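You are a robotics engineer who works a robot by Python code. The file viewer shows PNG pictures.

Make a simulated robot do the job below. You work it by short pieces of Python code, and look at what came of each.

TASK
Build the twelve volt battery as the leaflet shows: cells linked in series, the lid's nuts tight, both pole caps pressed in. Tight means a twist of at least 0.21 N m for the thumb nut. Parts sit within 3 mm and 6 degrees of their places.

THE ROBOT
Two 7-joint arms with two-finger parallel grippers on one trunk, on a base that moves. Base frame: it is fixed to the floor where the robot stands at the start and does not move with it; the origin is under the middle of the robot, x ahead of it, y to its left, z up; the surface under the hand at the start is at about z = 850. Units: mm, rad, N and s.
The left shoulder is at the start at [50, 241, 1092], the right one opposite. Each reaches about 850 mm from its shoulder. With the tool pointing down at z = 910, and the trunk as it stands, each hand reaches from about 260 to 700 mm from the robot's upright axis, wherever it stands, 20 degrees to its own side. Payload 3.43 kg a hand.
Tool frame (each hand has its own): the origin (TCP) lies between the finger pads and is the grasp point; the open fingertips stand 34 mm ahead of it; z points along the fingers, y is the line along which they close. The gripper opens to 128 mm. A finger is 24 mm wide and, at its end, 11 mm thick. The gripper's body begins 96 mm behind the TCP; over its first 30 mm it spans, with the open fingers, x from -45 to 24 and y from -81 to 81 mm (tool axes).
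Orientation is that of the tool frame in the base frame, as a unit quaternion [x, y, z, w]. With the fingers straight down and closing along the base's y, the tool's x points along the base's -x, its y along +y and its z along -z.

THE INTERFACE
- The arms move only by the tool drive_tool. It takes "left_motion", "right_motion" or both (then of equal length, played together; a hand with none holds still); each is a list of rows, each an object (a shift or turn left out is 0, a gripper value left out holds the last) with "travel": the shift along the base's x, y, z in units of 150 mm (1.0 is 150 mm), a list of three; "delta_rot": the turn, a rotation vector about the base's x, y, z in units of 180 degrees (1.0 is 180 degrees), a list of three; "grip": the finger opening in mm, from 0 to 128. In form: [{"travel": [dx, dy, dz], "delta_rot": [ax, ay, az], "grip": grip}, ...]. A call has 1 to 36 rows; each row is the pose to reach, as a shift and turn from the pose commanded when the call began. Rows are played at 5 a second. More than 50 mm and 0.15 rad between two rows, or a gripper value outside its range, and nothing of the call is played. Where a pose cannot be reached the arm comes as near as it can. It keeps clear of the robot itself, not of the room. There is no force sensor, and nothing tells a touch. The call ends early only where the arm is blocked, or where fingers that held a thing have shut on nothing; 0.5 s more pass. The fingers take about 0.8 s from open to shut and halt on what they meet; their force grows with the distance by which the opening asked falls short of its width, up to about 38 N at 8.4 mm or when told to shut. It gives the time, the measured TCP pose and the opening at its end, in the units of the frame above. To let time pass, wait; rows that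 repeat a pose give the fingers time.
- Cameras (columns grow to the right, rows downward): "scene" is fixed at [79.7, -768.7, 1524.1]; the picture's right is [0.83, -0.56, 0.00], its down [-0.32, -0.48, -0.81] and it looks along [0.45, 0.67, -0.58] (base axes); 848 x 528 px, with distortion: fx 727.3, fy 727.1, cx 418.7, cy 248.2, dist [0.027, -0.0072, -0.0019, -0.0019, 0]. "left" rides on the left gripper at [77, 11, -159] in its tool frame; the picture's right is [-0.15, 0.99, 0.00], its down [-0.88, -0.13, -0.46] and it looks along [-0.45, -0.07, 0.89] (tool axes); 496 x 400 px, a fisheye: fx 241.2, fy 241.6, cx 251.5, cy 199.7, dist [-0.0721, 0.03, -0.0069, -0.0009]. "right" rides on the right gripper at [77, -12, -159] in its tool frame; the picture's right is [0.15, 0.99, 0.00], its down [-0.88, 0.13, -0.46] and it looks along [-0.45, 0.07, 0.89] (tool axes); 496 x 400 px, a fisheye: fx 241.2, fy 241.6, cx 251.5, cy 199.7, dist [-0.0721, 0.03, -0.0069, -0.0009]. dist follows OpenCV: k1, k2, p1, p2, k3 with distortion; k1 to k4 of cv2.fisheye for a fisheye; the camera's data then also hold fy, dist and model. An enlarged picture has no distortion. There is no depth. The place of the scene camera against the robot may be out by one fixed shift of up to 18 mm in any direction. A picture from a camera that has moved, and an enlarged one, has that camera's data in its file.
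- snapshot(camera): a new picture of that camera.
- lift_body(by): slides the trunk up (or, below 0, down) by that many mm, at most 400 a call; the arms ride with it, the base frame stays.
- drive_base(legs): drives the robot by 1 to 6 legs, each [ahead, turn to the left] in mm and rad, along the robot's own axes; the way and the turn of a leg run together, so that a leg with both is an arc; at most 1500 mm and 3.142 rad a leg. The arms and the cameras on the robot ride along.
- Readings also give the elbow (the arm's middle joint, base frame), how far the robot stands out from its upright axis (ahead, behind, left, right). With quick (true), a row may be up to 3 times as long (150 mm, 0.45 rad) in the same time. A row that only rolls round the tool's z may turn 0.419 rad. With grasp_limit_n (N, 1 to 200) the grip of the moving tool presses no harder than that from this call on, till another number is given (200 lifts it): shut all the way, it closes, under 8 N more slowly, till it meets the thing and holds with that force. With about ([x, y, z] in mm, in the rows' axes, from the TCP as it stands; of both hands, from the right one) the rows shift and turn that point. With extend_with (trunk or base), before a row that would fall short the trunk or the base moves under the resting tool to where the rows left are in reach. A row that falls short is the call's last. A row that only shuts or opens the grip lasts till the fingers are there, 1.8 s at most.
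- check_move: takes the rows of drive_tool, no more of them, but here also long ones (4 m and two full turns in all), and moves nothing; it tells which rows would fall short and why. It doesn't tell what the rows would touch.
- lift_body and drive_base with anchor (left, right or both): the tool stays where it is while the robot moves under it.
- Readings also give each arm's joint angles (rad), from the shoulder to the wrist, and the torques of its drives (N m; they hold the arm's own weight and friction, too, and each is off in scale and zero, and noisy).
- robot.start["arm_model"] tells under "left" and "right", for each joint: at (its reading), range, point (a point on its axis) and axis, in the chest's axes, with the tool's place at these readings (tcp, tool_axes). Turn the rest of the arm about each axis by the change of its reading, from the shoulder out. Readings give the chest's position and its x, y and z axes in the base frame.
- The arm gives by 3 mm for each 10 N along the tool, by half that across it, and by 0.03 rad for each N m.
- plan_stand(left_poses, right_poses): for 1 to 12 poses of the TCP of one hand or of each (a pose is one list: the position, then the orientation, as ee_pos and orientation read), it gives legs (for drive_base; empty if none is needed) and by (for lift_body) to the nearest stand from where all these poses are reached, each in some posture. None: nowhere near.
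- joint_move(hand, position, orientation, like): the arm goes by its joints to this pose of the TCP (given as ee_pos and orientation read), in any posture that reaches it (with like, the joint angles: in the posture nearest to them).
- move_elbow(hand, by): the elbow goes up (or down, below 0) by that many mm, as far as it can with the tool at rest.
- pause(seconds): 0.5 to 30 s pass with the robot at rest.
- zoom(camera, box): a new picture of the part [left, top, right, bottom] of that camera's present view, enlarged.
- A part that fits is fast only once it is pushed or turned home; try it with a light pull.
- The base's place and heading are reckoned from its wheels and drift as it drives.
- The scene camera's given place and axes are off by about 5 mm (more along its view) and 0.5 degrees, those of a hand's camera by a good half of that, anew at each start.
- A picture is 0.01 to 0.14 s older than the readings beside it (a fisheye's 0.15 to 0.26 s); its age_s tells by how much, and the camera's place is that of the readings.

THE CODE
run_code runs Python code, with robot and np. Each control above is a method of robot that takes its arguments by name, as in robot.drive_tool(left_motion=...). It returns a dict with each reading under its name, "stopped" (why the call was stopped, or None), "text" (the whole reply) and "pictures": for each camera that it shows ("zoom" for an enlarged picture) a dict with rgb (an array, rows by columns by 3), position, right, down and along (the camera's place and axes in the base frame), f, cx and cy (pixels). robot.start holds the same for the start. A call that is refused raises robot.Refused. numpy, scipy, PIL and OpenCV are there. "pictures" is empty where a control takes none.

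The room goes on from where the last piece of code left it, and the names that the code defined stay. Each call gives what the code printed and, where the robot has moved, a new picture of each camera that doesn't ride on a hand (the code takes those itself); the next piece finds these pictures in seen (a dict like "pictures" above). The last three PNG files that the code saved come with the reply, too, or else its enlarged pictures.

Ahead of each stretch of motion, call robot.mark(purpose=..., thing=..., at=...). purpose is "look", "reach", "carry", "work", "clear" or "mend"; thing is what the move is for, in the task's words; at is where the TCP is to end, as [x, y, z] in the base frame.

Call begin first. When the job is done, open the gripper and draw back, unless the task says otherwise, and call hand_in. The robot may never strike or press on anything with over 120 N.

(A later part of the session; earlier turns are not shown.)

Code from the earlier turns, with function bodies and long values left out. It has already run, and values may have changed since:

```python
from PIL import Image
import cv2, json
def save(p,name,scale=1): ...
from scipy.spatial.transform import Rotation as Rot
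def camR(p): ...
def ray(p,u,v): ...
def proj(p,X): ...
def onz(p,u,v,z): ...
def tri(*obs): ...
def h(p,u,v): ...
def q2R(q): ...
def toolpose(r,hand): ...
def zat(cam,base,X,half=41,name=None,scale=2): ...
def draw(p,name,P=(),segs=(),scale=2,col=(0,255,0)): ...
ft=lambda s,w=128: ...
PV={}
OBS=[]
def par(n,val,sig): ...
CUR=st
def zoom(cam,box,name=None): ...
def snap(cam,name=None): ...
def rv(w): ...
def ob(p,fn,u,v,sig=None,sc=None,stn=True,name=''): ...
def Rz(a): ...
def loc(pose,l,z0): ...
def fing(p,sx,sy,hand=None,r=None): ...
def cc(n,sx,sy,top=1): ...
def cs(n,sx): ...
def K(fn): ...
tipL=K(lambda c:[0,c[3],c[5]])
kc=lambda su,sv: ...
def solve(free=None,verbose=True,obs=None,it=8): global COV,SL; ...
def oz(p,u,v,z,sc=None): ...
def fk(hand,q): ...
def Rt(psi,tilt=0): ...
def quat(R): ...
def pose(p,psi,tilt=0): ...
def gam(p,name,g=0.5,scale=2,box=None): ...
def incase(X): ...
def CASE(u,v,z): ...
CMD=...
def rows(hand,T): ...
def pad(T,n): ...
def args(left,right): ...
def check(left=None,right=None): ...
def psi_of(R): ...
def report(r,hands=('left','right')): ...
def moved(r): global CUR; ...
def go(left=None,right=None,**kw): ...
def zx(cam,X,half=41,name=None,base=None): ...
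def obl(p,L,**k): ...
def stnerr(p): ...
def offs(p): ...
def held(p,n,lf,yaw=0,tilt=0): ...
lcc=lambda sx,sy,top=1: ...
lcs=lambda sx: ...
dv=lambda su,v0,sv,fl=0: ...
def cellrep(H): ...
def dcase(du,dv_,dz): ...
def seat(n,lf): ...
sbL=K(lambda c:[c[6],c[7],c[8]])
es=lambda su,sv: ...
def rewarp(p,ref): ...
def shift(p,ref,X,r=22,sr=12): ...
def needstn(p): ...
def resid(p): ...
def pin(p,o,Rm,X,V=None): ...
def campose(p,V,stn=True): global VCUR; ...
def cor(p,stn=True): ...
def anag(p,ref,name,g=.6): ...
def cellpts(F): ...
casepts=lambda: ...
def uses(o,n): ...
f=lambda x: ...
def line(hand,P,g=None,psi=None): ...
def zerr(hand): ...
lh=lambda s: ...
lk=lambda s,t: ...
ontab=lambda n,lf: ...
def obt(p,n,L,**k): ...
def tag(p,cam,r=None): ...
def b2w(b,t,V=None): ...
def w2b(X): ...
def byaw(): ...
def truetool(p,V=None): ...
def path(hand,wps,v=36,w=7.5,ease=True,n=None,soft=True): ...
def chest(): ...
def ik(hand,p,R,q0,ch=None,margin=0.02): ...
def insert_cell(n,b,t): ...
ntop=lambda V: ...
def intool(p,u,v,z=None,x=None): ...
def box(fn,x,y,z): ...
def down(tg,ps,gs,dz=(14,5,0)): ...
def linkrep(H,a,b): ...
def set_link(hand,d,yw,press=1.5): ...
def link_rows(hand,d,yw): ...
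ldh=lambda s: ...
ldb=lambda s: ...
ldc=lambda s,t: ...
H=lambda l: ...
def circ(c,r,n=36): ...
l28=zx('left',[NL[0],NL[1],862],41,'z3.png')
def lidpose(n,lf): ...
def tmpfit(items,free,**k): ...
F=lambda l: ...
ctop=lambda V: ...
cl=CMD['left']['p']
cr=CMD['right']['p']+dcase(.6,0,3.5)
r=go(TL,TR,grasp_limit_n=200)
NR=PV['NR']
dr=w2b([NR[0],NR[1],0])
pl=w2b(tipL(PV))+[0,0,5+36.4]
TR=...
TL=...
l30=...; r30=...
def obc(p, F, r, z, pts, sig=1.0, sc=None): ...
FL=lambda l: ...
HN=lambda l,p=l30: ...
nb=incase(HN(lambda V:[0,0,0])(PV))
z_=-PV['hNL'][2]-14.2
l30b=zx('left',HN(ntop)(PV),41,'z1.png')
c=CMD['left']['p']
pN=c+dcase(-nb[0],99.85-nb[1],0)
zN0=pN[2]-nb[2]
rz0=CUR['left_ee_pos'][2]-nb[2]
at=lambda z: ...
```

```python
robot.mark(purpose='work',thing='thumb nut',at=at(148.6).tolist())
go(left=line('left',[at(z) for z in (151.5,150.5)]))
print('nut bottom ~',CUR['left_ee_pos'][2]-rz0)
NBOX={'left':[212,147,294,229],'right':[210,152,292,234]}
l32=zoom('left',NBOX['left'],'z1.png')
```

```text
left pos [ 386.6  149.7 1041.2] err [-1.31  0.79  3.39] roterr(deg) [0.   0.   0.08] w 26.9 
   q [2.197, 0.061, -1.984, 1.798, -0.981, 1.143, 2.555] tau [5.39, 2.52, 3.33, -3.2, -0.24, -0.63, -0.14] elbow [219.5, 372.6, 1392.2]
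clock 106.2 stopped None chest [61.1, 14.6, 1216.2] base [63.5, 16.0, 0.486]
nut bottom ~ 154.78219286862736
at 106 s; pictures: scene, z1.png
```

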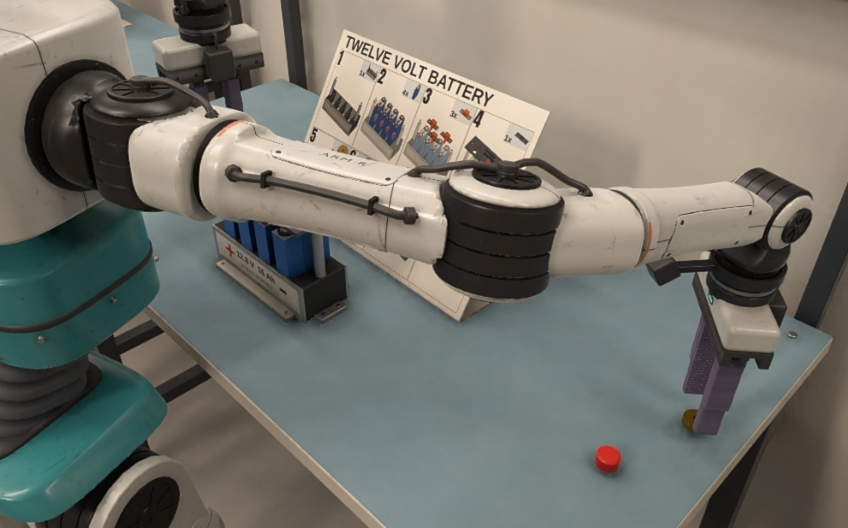

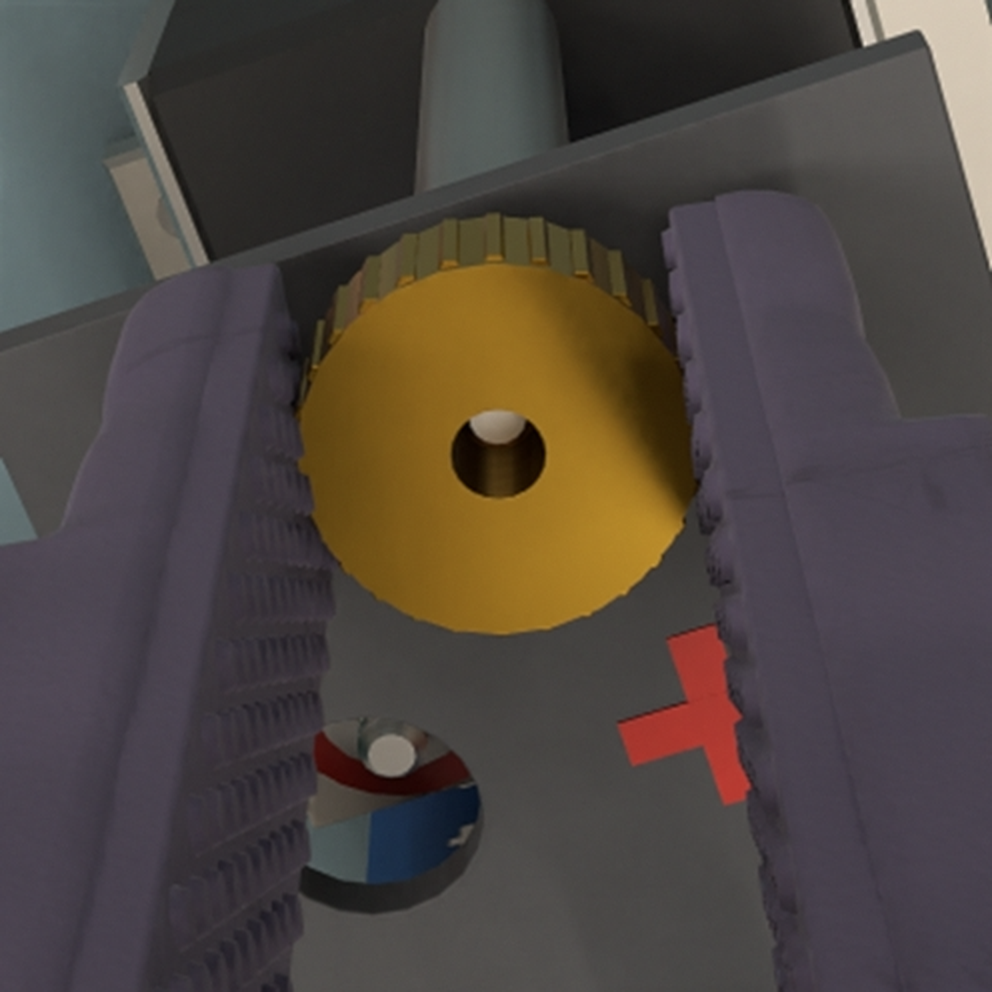

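```python
def turn(hand,deg,step=20,p=None):
    c=CMD[hand];n=int(np.ceil(abs(deg)/step))
    return np.array([np.r_[c['p'] if p is None else p,c['psi']+deg*(i+1)/n,c['g'],c['tilt']] for i in range(n)])
T=turn('left',-150)
if 'every row' in check(left=T)['text']:
    go(left=T,grasp_limit_n=22)
    print('nut bottom ~',CUR['left_ee_pos'][2]-rz0)
    l33=zoom('left',NBOX['left'],'z1.png')
```

```text
every row is in reach
left pos [ 386.4  149.2 1041.6] err [-1.51  0.29  3.79] roterr(deg) [-0.16 -0.04 -0.  ] w 26.7 
   q [1.897, 0.147, -1.695, 1.803, -1.274, 1.426, 0.086] tau [6.4, 2.24, 4.16, -1.34, -0.16, -0.32, -0.17] elbow [243.8, 409.0, 1316.4]
clock 108.3 stopped None chest [61.2, 14.6, 1216.4] base [63.5, 16.0, 0.486]
nut bottom ~ 155.18219286862723
at 108 s; pictures: scene, z1.png
```

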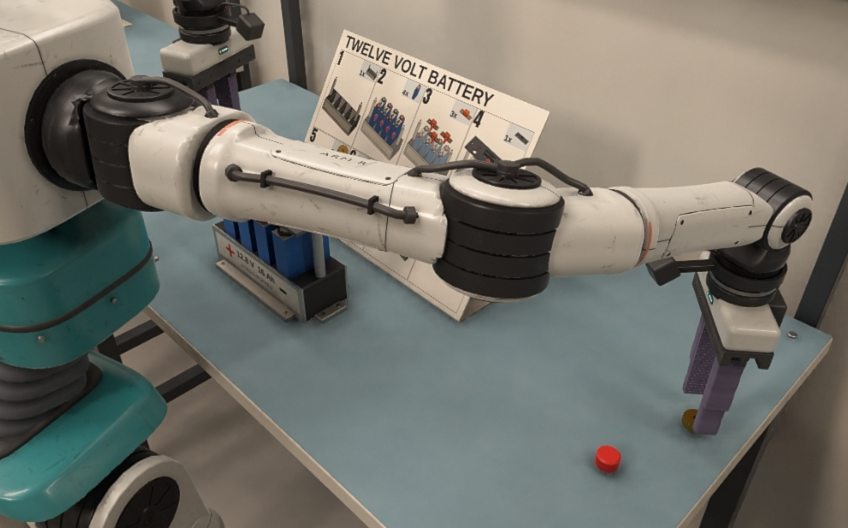

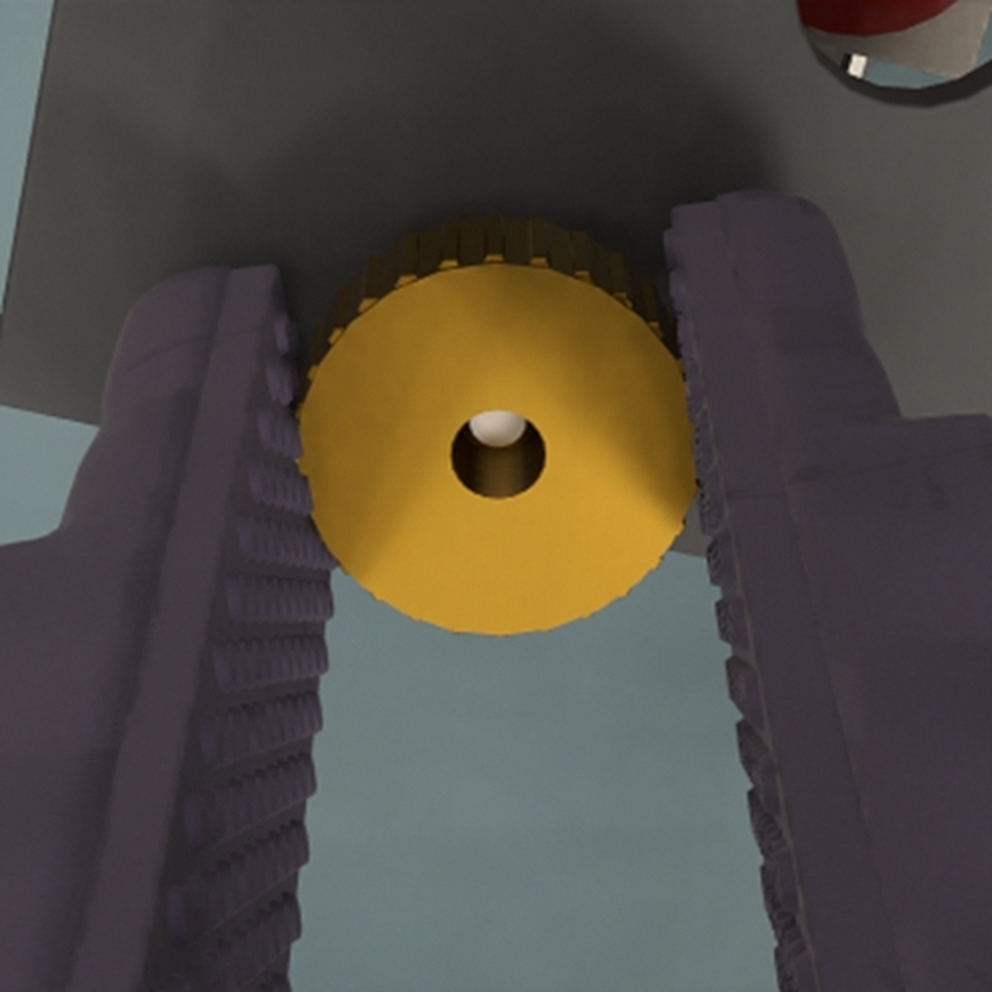

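```python
T=turn('left',-160)
if 'every row' in check(left=T)['text']:
    go(left=T)
    print('nut bottom ~',CUR['left_ee_pos'][2]-rz0)
    l34=zoom('left',NBOX['left'],'z1.png')
def strip(ps,name,c=(249,227),r=36,s=5):
    Image.fromarray(np.hstack([np.array(Image.fromarray(np.asarray(p['rgb']).astype(np.uint8)[c[1]-r:c[1]+r,c[0]-r:c[0]+r]).resize((2*r*s,2*r*s),Image.BICUBIC)) for p in ps])).save(name)
def prof(p,cx=249,y0=195,y1=260):
    a=np.asarray(p['rgb']).astype(float)[y0:y1,cx-2:cx+3].mean(1); g=np.diff(a[:,2]);g2=np.diff(a[:,0])
    def pk(g): i=g.argmax(); w=np.clip(g[i-2:i+3],0,None); return y0+.5+(w@np.arange(i-2,i+3))/w.sum()
    g2[:35]=0
    return pk(-g),pk(g2)
for p in (l32,l33,l34): print(prof(p))
strip([l32,l33,l34],'z2.png')
```

```text
every row is in reach
left pos [ 386.7  150.7 1041.6] err [-1.21  1.79  3.79] roterr(deg) [0.04 0.11 0.01] w 26.6 
   q [1.731, 0.15, -1.534, 1.794, -1.4, 1.597, -2.672] tau [6.5, 0.61, 4.45, -1.12, -0.33, -0.63, -0.17] elbow [253.8, 416.8, 1262.8]
clock 110.3 stopped None chest [61.0, 14.7, 1215.8] base [63.5, 16.0, 0.486]
nut bottom ~ 155.18219286862723
(np.float64(221.37885985748218), np.float64(248.6577540106952))
(np.float64(222.60327455919395), np.float64(248.83333333333334))
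(np.float64(223.63157894736844), np.float64(249.01896813353565))
at 110 s; pictures: scene, z1.png, z2.png
```

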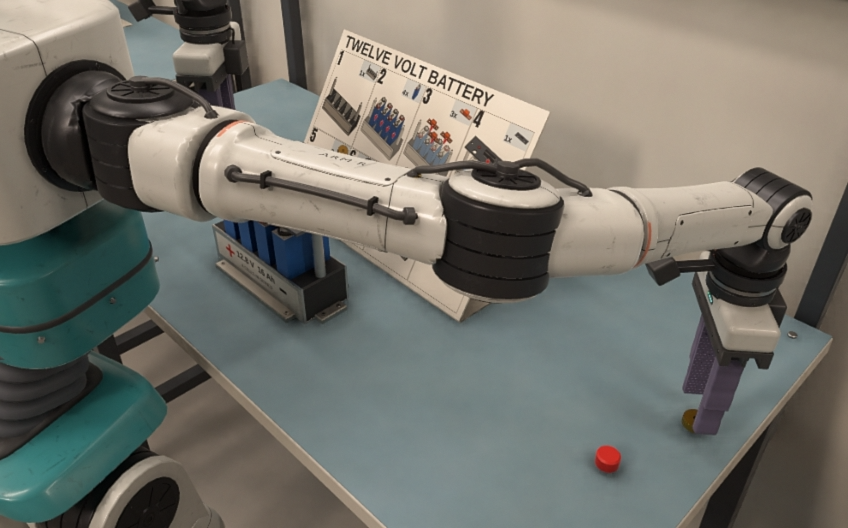

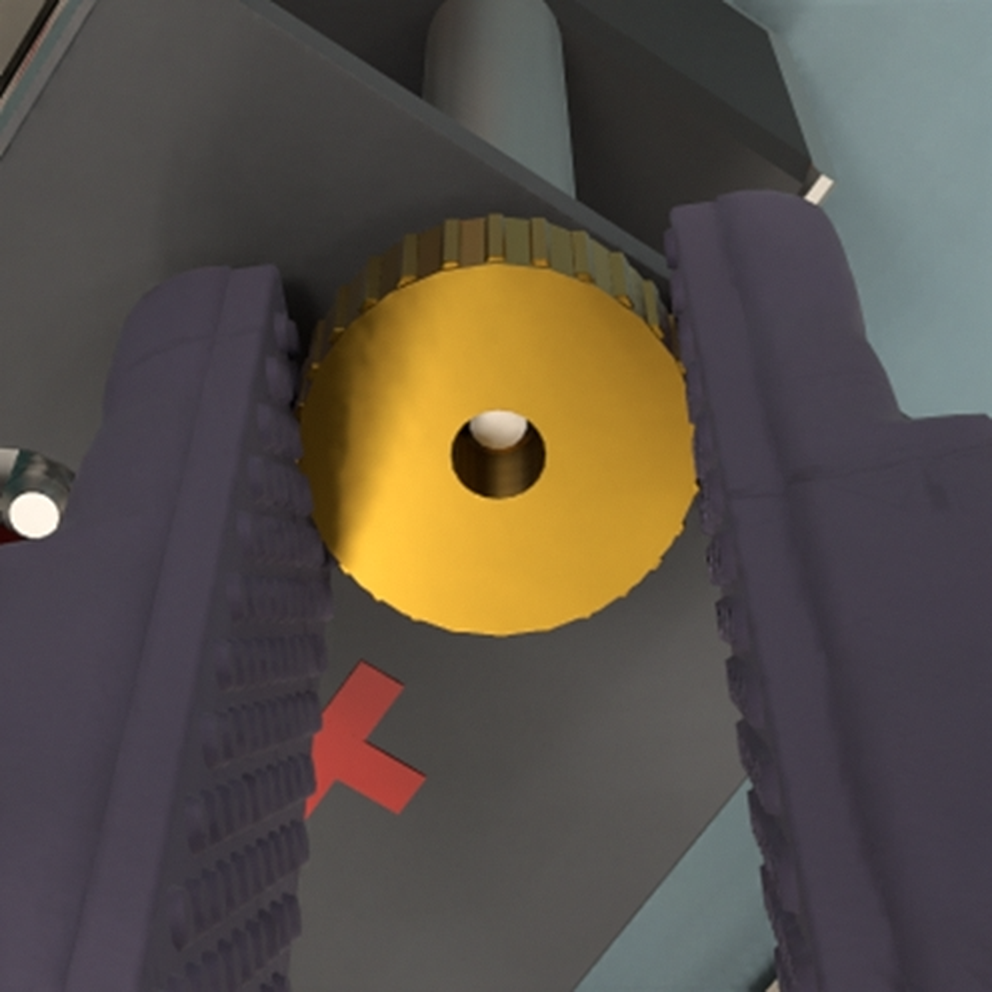

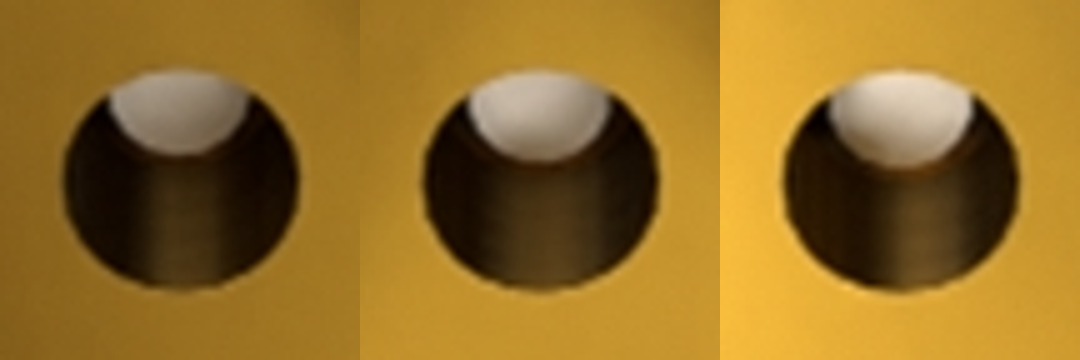

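```python
def rows(hand,T):
    c=CMD[hand]; R0_=Rt(c['psi'],c['tilt']); out=[]
    for x in T:
        dr_=[0,0,float((x[3]-c['psi'])/180)] if abs(x[5]-c['tilt'])<1e-9 else (Rot.from_matrix(Rt(x[3],x[5])@R0_.T).as_rotvec()/np.pi).tolist()
        out.append(dict(travel=((x[:3]-c['p'])/150).tolist(),delta_rot=dr_,grip=float(np.clip(x[4],0,128))))
    return out
def stroke(hand,p,hi,lo):
    c=CMD[hand];T=[np.r_[p,c['psi'],40,0]] if np.linalg.norm(p-c['p'])<1e-6 else [np.r_[c['p'],c['psi'],40,0]]
    n=int(np.ceil((hi-c['psi'])/23.5));T+=[np.r_[T[0][:3],a,40,0] for a in np.linspace(c['psi'],hi,n+1)[1:]]
    T+=[np.r_[T[0][:3],hi,0,0]]
    if lo<hi:
        n=int(np.ceil((hi-lo)/23.5));T+=[np.r_[T[0][:3],a,0,0] for a in np.linspace(hi,lo,n+1)[1:]]
    return np.array(T)
def depth(p):
    a=np.asarray(p['rgb']).astype(float)
    yel=((a[...,0]>a[...,2]*2.0)&(a[...,0]>70)).astype(np.uint8)
    n,lab,stt,cen=cv2.connectedComponentsWithStats(1-yel[170:290,190:310])
    k=[i for i in range(1,n) if 38<stt[i,2]<56 and 34<stt[i,3]<54]
    if not k: return None
    x,y,w,h_,_=stt[k[0]];cx=190+x+w//2;y0=170+y
    e1,e2=prof(p,cx,y0-10,y0+55)
    return ((e2-e1)/7.0-1.11)/.407,cx,y0+h_//2
print([depth(p) for p in (l32,l33,l34)])
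T=stroke('left',CMD['left']['p'],280,-45);print(len(T))
if 'every row' in check(left=T)['text']:
    go(left=T)
    l35=zoom('left',NBOX['left'],'z1.png');print(depth(l35))
```

```text
[(np.float64(6.847628695406461), np.int32(249), np.int32(226)), (np.float64(6.479487109210036), np.int32(249), np.int32(226)), (np.float64(6.183709788054481), np.int32(249), np.int32(226))]
30
every row is in reach
left pos [ 386.4  149.2 1037.9] err [-1.51  0.29  0.09] roterr(deg) [ 0.    0.   -0.18] w 26.0 
   q [1.716, 0.15, -1.527, 1.801, -1.417, 1.602, -2.756] tau [9.93, 2.24, 7.63, -1.11, -0.11, 0.06, -0.08] elbow [250.7, 420.1, 1259.7]
clock 119.3 stopped None chest [61.1, 14.7, 1214.9] base [63.5, 16.0, 0.486]
(np.float64(5.323307335821181), np.int32(248), np.int32(228))
at 119 s; pictures: scene, z1.png
```

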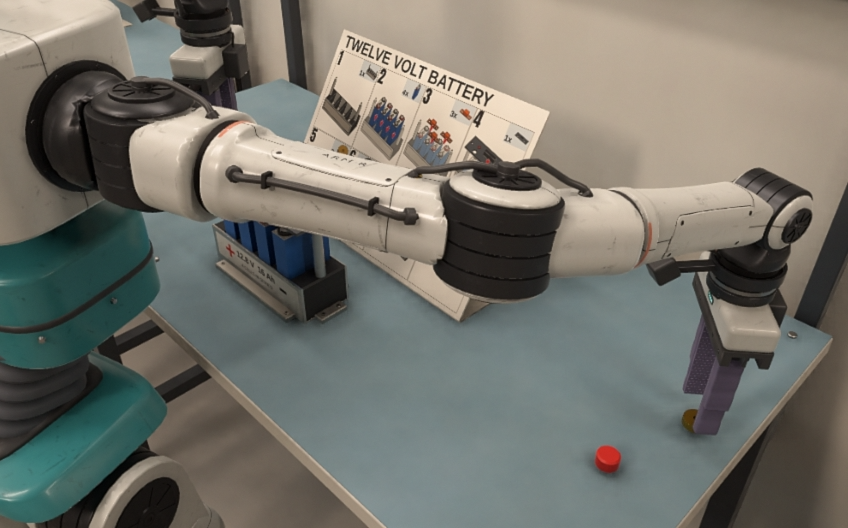

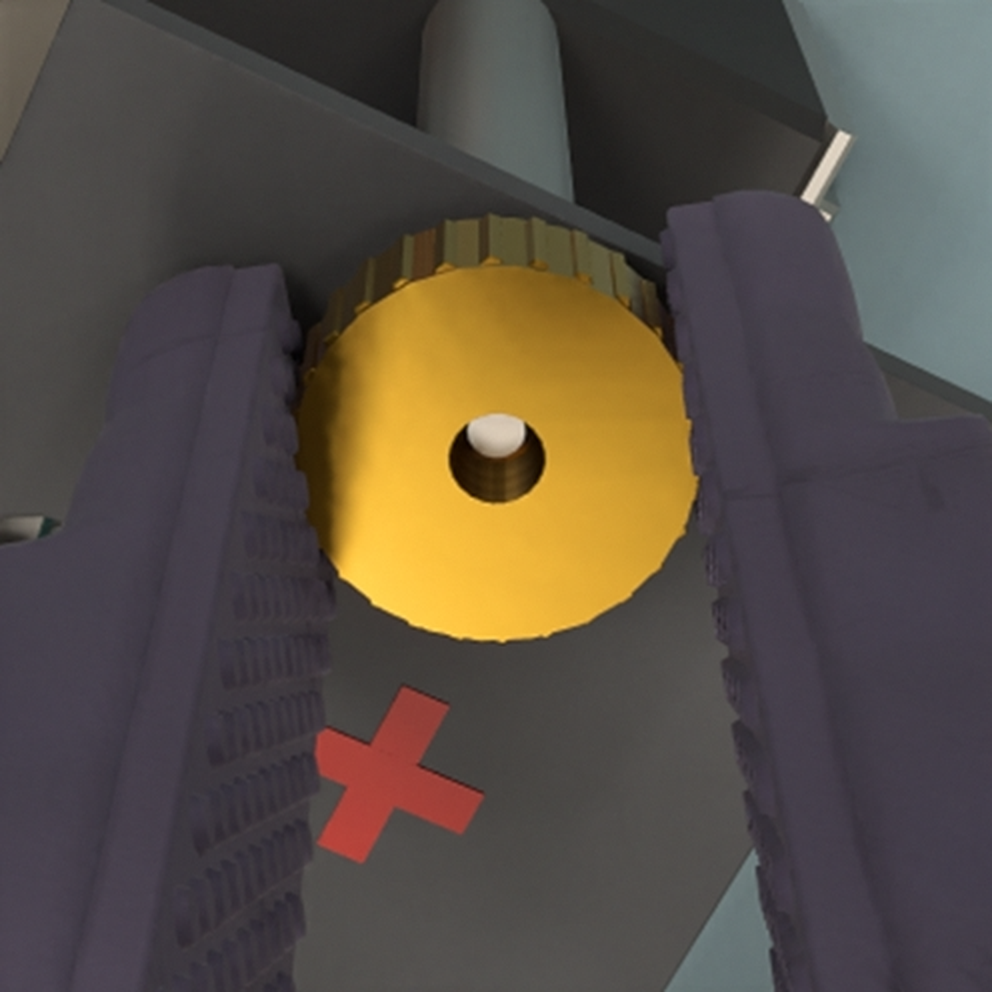

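```python
dprev=depth(l35)[0];ims=[l35]
for i in range(4):
    r=go(left=stroke('left',CMD['left']['p'],280,-45))
    p=zoom('left',NBOX['left'],'z1.png');ims.append(p);dd=depth(p);print('depth',dd)
    if r['stopped'] or dd is None or dprev-dd[0]<.55 or dd[0]<2.4 or r['left_joint torques'][6]<-.28: break
    dprev=dd[0]
strip(ims,'z2.png',s=4)
```

```text
left pos [ 388.2  148.2 1037.5] err [ 0.29 -0.71 -0.31] roterr(deg) [ 0.04  0.11 -0.18] w 25.5 
   q [1.695, 0.148, -1.511, 1.798, -1.431, 1.62, -2.756] tau [8.69, 1.76, 6.95, -1.63, -0.26, 0.08, -0.16] elbow [253.8, 417.4, 1256.7]
clock 127.8 stopped None chest [61.5, 16.1, 1216.5] base [63.5, 16.0, 0.486]
depth (np.float64(4.323087264263739), np.int32(248), np.int32(222))
left pos [ 387.8  148.6 1037.5] err [-0.11 -0.31 -0.31] roterr(deg) [-0.11  0.04 -0.03] w 25.5 
   q [1.703, 0.152, -1.517, 1.801, -1.426, 1.613, -2.758] tau [8.9, 1.72, 6.95, -1.59, -0.21, 0.07, -0.12] elbow [250.5, 415.8, 1256.3]
clock 136.3 stopped None chest [62.1, 15.1, 1216.1] base [63.5, 16.0, 0.486]
depth (np.float64(3.3905921210354624), np.int32(249), np.int32(223))
left pos [ 387.5  150.  1039.3] err [-0.41  1.09  1.49] roterr(deg) [ 0.19  0.17 -0.03] w 27.0 
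   q [1.703, 0.147, -1.511, 1.794, -1.422, 1.621, -2.754] tau [7.24, 2.32, 5.04, -0.86, -0.17, -0.24, -0.19] elbow [254.6, 416.7, 1256.6]
clock 145.2 stopped None chest [62.3, 15.1, 1214.7] base [63.5, 16.0, 0.486]
depth (np.float64(2.8560245575446452), np.int32(248), np.int32(216))
at 145 s; pictures: scene, z1.png, z2.png
```

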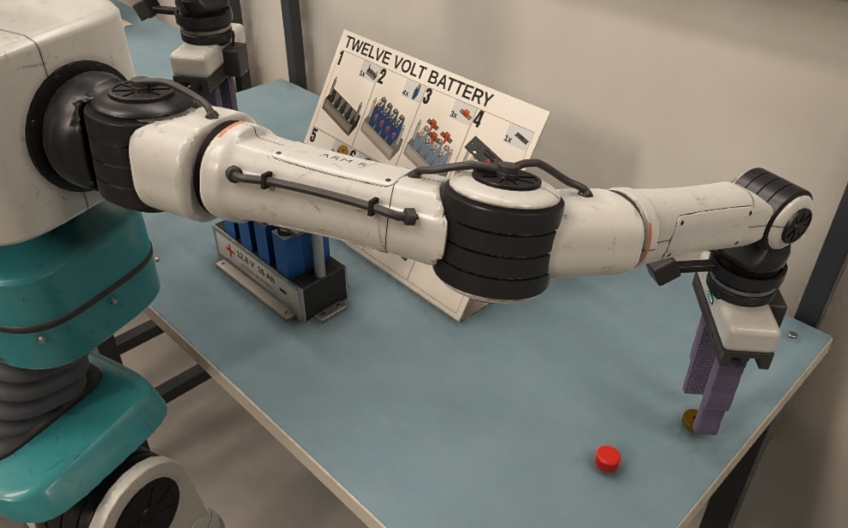

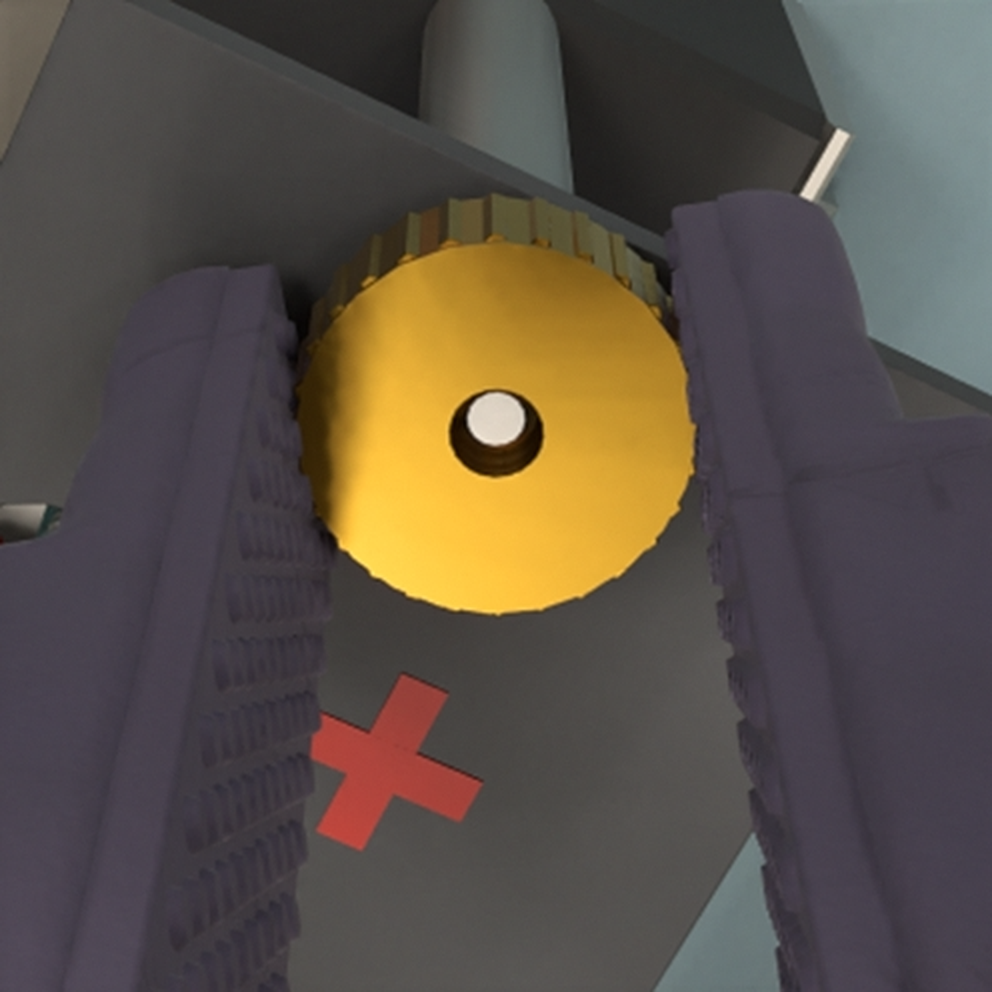

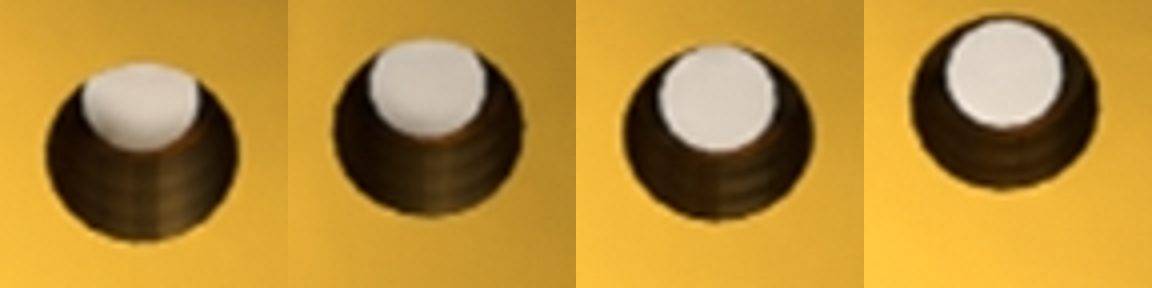

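```python
def phase(p):
    dd=depth(p);cx,cy=dd[1],dd[2]
    c=intool(p,2*cx+.5,2*cy+.5,z=22.5);q=cor(p,False);t,R=p['tool']
    an=np.radians(np.linspace(-40,50,361));g=cv2.cvtColor(np.asarray(p['rgb']).astype(np.uint8),cv2.COLOR_RGB2GRAY).astype(np.float32);s=0
    for dz in (3,5,7):
        uv=proj(q,[t+R@(c+[14.1*np.cos(a),14.1*np.sin(a),dz]) for a in an]).astype(np.float32)
        v=cv2.remap(g,uv[None,:,0],uv[None,:,1],cv2.INTER_LINEAR)[0];s=s+v
    uv=proj(q,[t+R@(c+[14.15*np.cos(a),14.15*np.sin(a),.6]) for a in an]).astype(np.float32);v=cv2.remap(g,uv[None,:,0],uv[None,:,1],cv2.INTER_LINEAR)[0]
    w=np.hanning(len(an));f=lambda s:round(float(np.degrees(np.angle(((s-s.mean())*w*np.exp(28j*an)).sum()))/28),1)
    return f(v),f(s)
print([phase(p) for p in [l32,l33,l34]+ims])
go(left=stroke('left',CMD['left']['p'],280,186));ims2=[]
for i in range(4):
    p=zoom('left',NBOX['left'],'z1.png');ims2.append(p);print('psi',CMD['left']['psi'],'depth',depth(p),'phase',phase(p))
    if CUR['stopped'] or CUR['left_joint torques'][6]<-.3 or i==3: break
    go(left=turn('left',-77 if i else -77,step=23.5))
strip(ims2,'z2.png',c=(249,190),r=100,s=2)
```

```text
[(-6.3, 3.1), (-5.9, 2.9), (-4.5, -2.8), (-5.5, -2.2), (-2.4, -1.5), (4.7, 5.9), (-1.9, -1.1)]
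left pos [ 387.2  150.9 1037.4] err [-0.71  1.99 -0.41] roterr(deg) [-0.09 -0.46 -0.04] w 27.1 
   q [1.963, 0.136, -1.766, 1.808, -1.223, 1.349, 1.218] tau [8.39, 3.62, 5.38, -1.89, -0.06, -0.03, -0.23] elbow [237.6, 408.8, 1330.7]
clock 151.9 stopped None chest [61.5, 16.1, 1217.1] base [63.5, 16.0, 0.486]
psi 186.0 depth (np.float64(2.830493832477489), np.int32(249), np.int32(226)) phase (-4.7, 3.7)
left pos [ 387.   150.6 1037.7] err [-0.91  1.69 -0.11] roterr(deg) [-0.32 -0.05  0.54] w 26.2 
   q [1.85, 0.152, -1.656, 1.803, -1.309, 1.463, -0.087] tau [8.12, 2.1, 5.34, -1.18, -0.28, -0.05, -0.34] elbow [243.6, 414.6, 1300.2]
clock 153.7 stopped None chest [61.4, 16.1, 1216.9] base [63.5, 16.0, 0.486]
psi 109.0 depth (np.float64(2.8669005781736705), np.int32(249), np.int32(224)) phase (-4.6, 5.9)
at 154 s; pictures: scene, z1.png, z2.png
```

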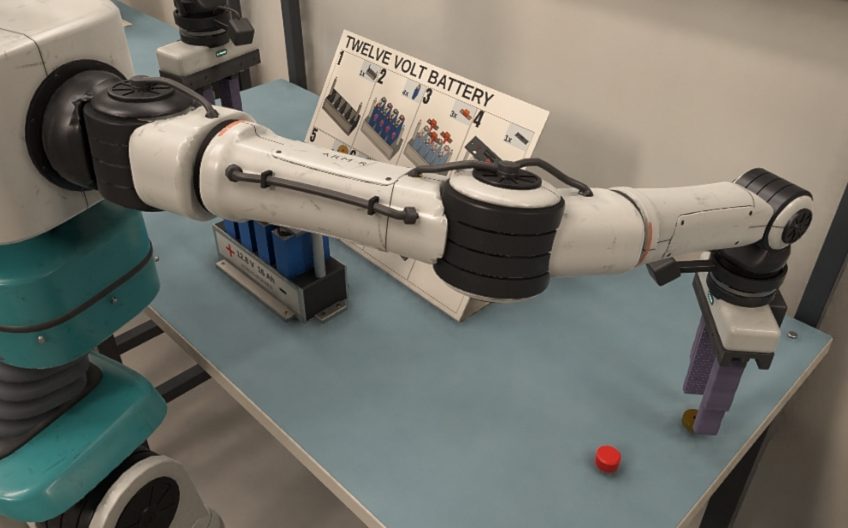

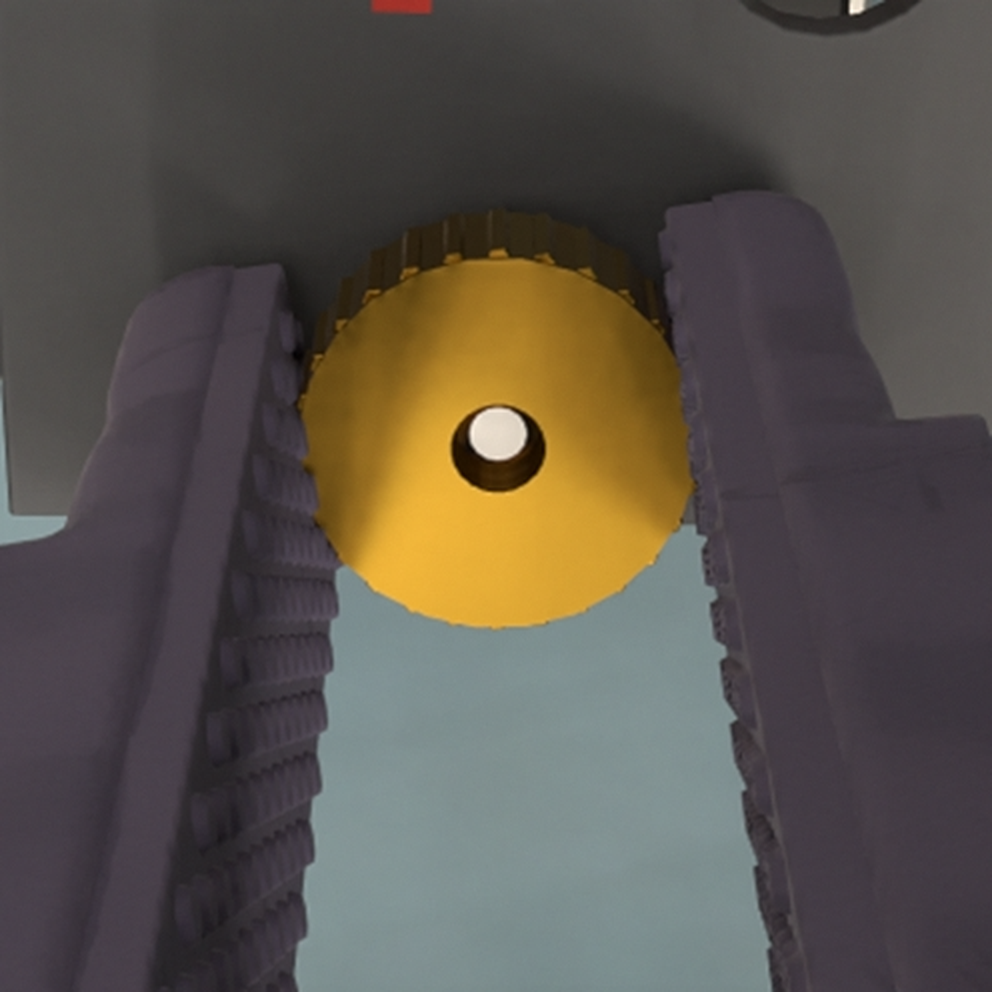

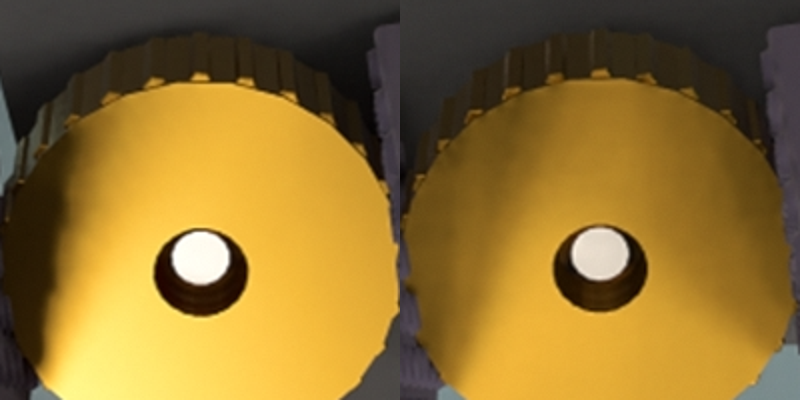

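```python
ims3=[ims2[-1]]
for i in range(2):
    T=turn('left',-19,step=10)
    go(left=T,grasp_limit_n=200)
    p=zoom('left',NBOX['left'],'z1.png');ims3.append(p);print('psi',CMD['left']['psi'],'depth',depth(p),'phase',phase(p))
    if CUR['stopped'] or CUR['left_joint torques'][6]<-.5: break
strip(ims3,'z2.png',c=(249,190),r=100,s=2)
```

```text
left pos [ 386.6  148.5 1037.9] err [-1.31 -0.41  0.09] roterr(deg) [-0.49  0.    0.16] w 26.5 
   q [1.82, 0.154, -1.63, 1.803, -1.332, 1.489, -0.419] tau [7.28, 2.47, 5.38, -1.34, -0.1, -0.03, -0.28] elbow [247.4, 414.7, 1292.0]
clock 154.7 stopped None chest [61.2, 16.0, 1216.9] base [63.5, 16.0, 0.486]
psi 90.0 depth (np.float64(2.9312462603814353), np.int32(249), np.int32(227)) phase (2.0, -1.2)
left pos [ 386.4  148.7 1037.8] err [-1.51 -0.21 -0.01] roterr(deg) [-0.48  0.08  0.61] w 25.2 
   q [1.796, 0.155, -1.606, 1.801, -1.349, 1.515, -0.737] tau [8.02, 2.39, 5.99, -1.54, -0.27, -0.04, -0.46] elbow [248.1, 418.2, 1286.0]
clock 155.5 stopped None chest [61.3, 16.1, 1216.8] base [63.5, 16.0, 0.486]
psi 71.0 depth (np.float64(2.8389484359167834), np.int32(249), np.int32(227)) phase (-0.5, -2.7)
at 155 s; pictures: scene, z1.png, z2.png
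```

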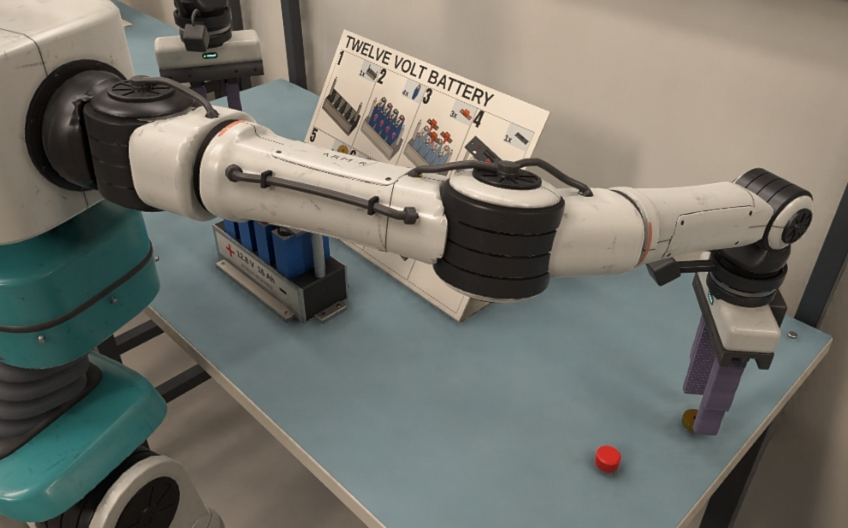

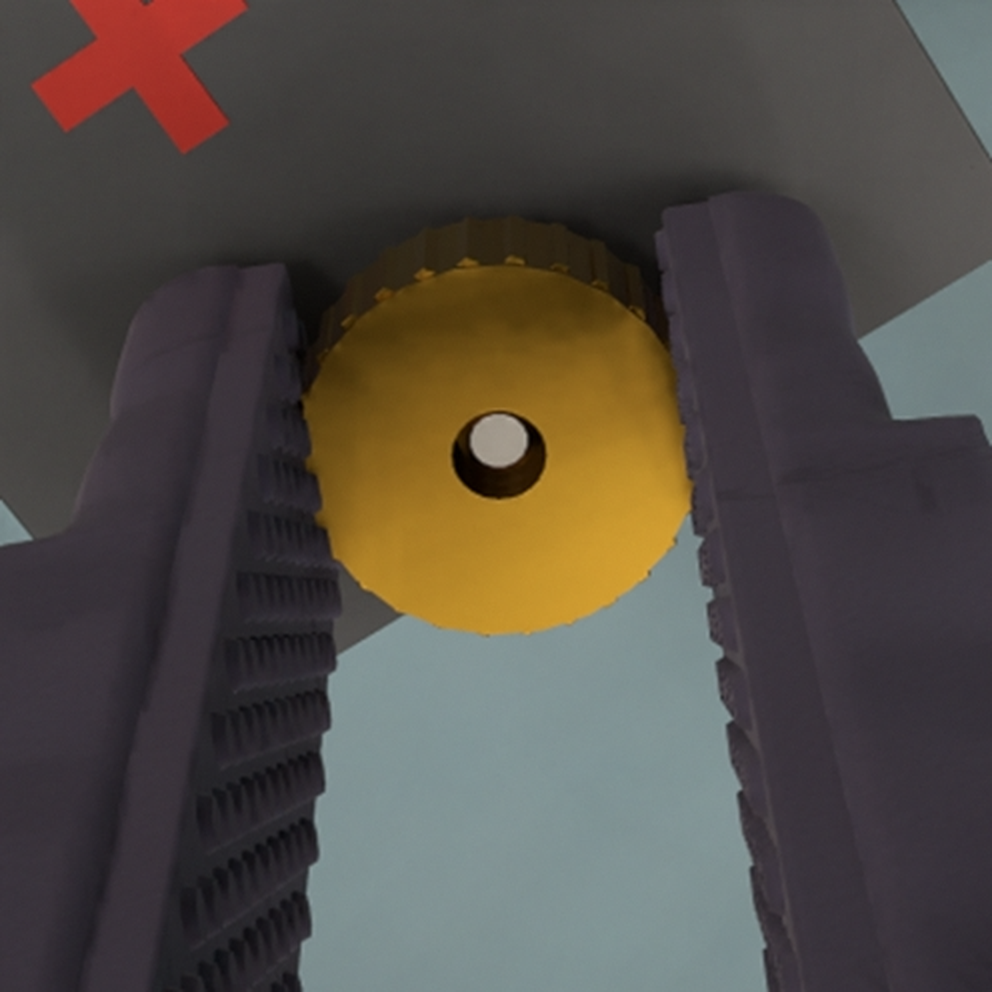

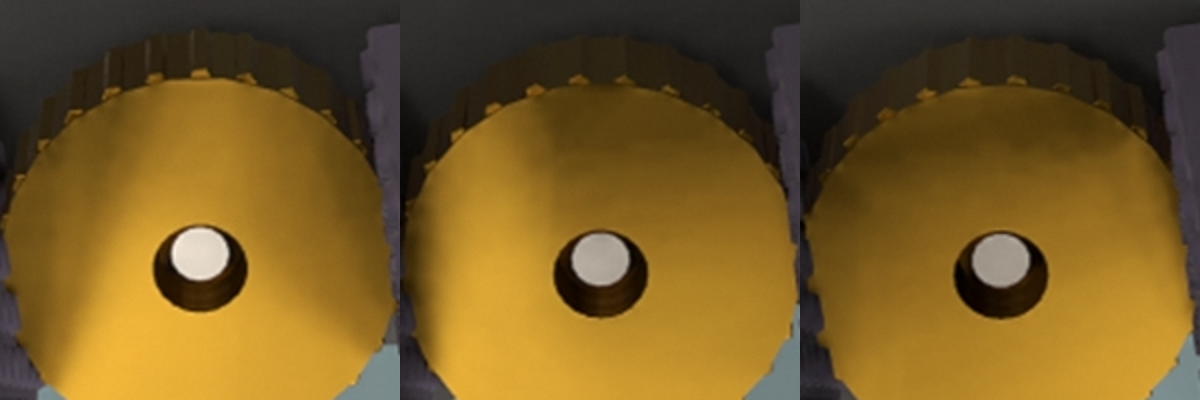

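```python
go(left=turn('left',-19,step=10))
p=zoom('left',NBOX['left'],'z1.png');ims3.append(p);print('psi',CMD['left']['psi'],'depth',depth(p),'phase',phase(p))
strip(ims3,'z2.png',c=(249,190),r=100,s=2)
r36=zx('right',[NR[0],NR[1],862],41,'z3.png')
```

```text
left pos [ 386.4  148.7 1037.8] err [-1.51 -0.21 -0.01] roterr(deg) [0.   0.   0.72] w 26.7 
   q [1.777, 0.152, -1.585, 1.803, -1.37, 1.539, -1.059] tau [7.58, 1.26, 6.11, -0.89, -0.24, -0.08, -0.51] elbow [251.9, 417.1, 1282.1]
clock 156.2 stopped None chest [61.3, 16.0, 1216.9] base [63.5, 16.0, 0.486]
psi 52.0 depth (np.float64(2.8420855309027515), np.int32(248), np.int32(223)) phase (0.8, -2.0)
at 156 s; pictures: scene, z1.png, z2.png, z3.png
```

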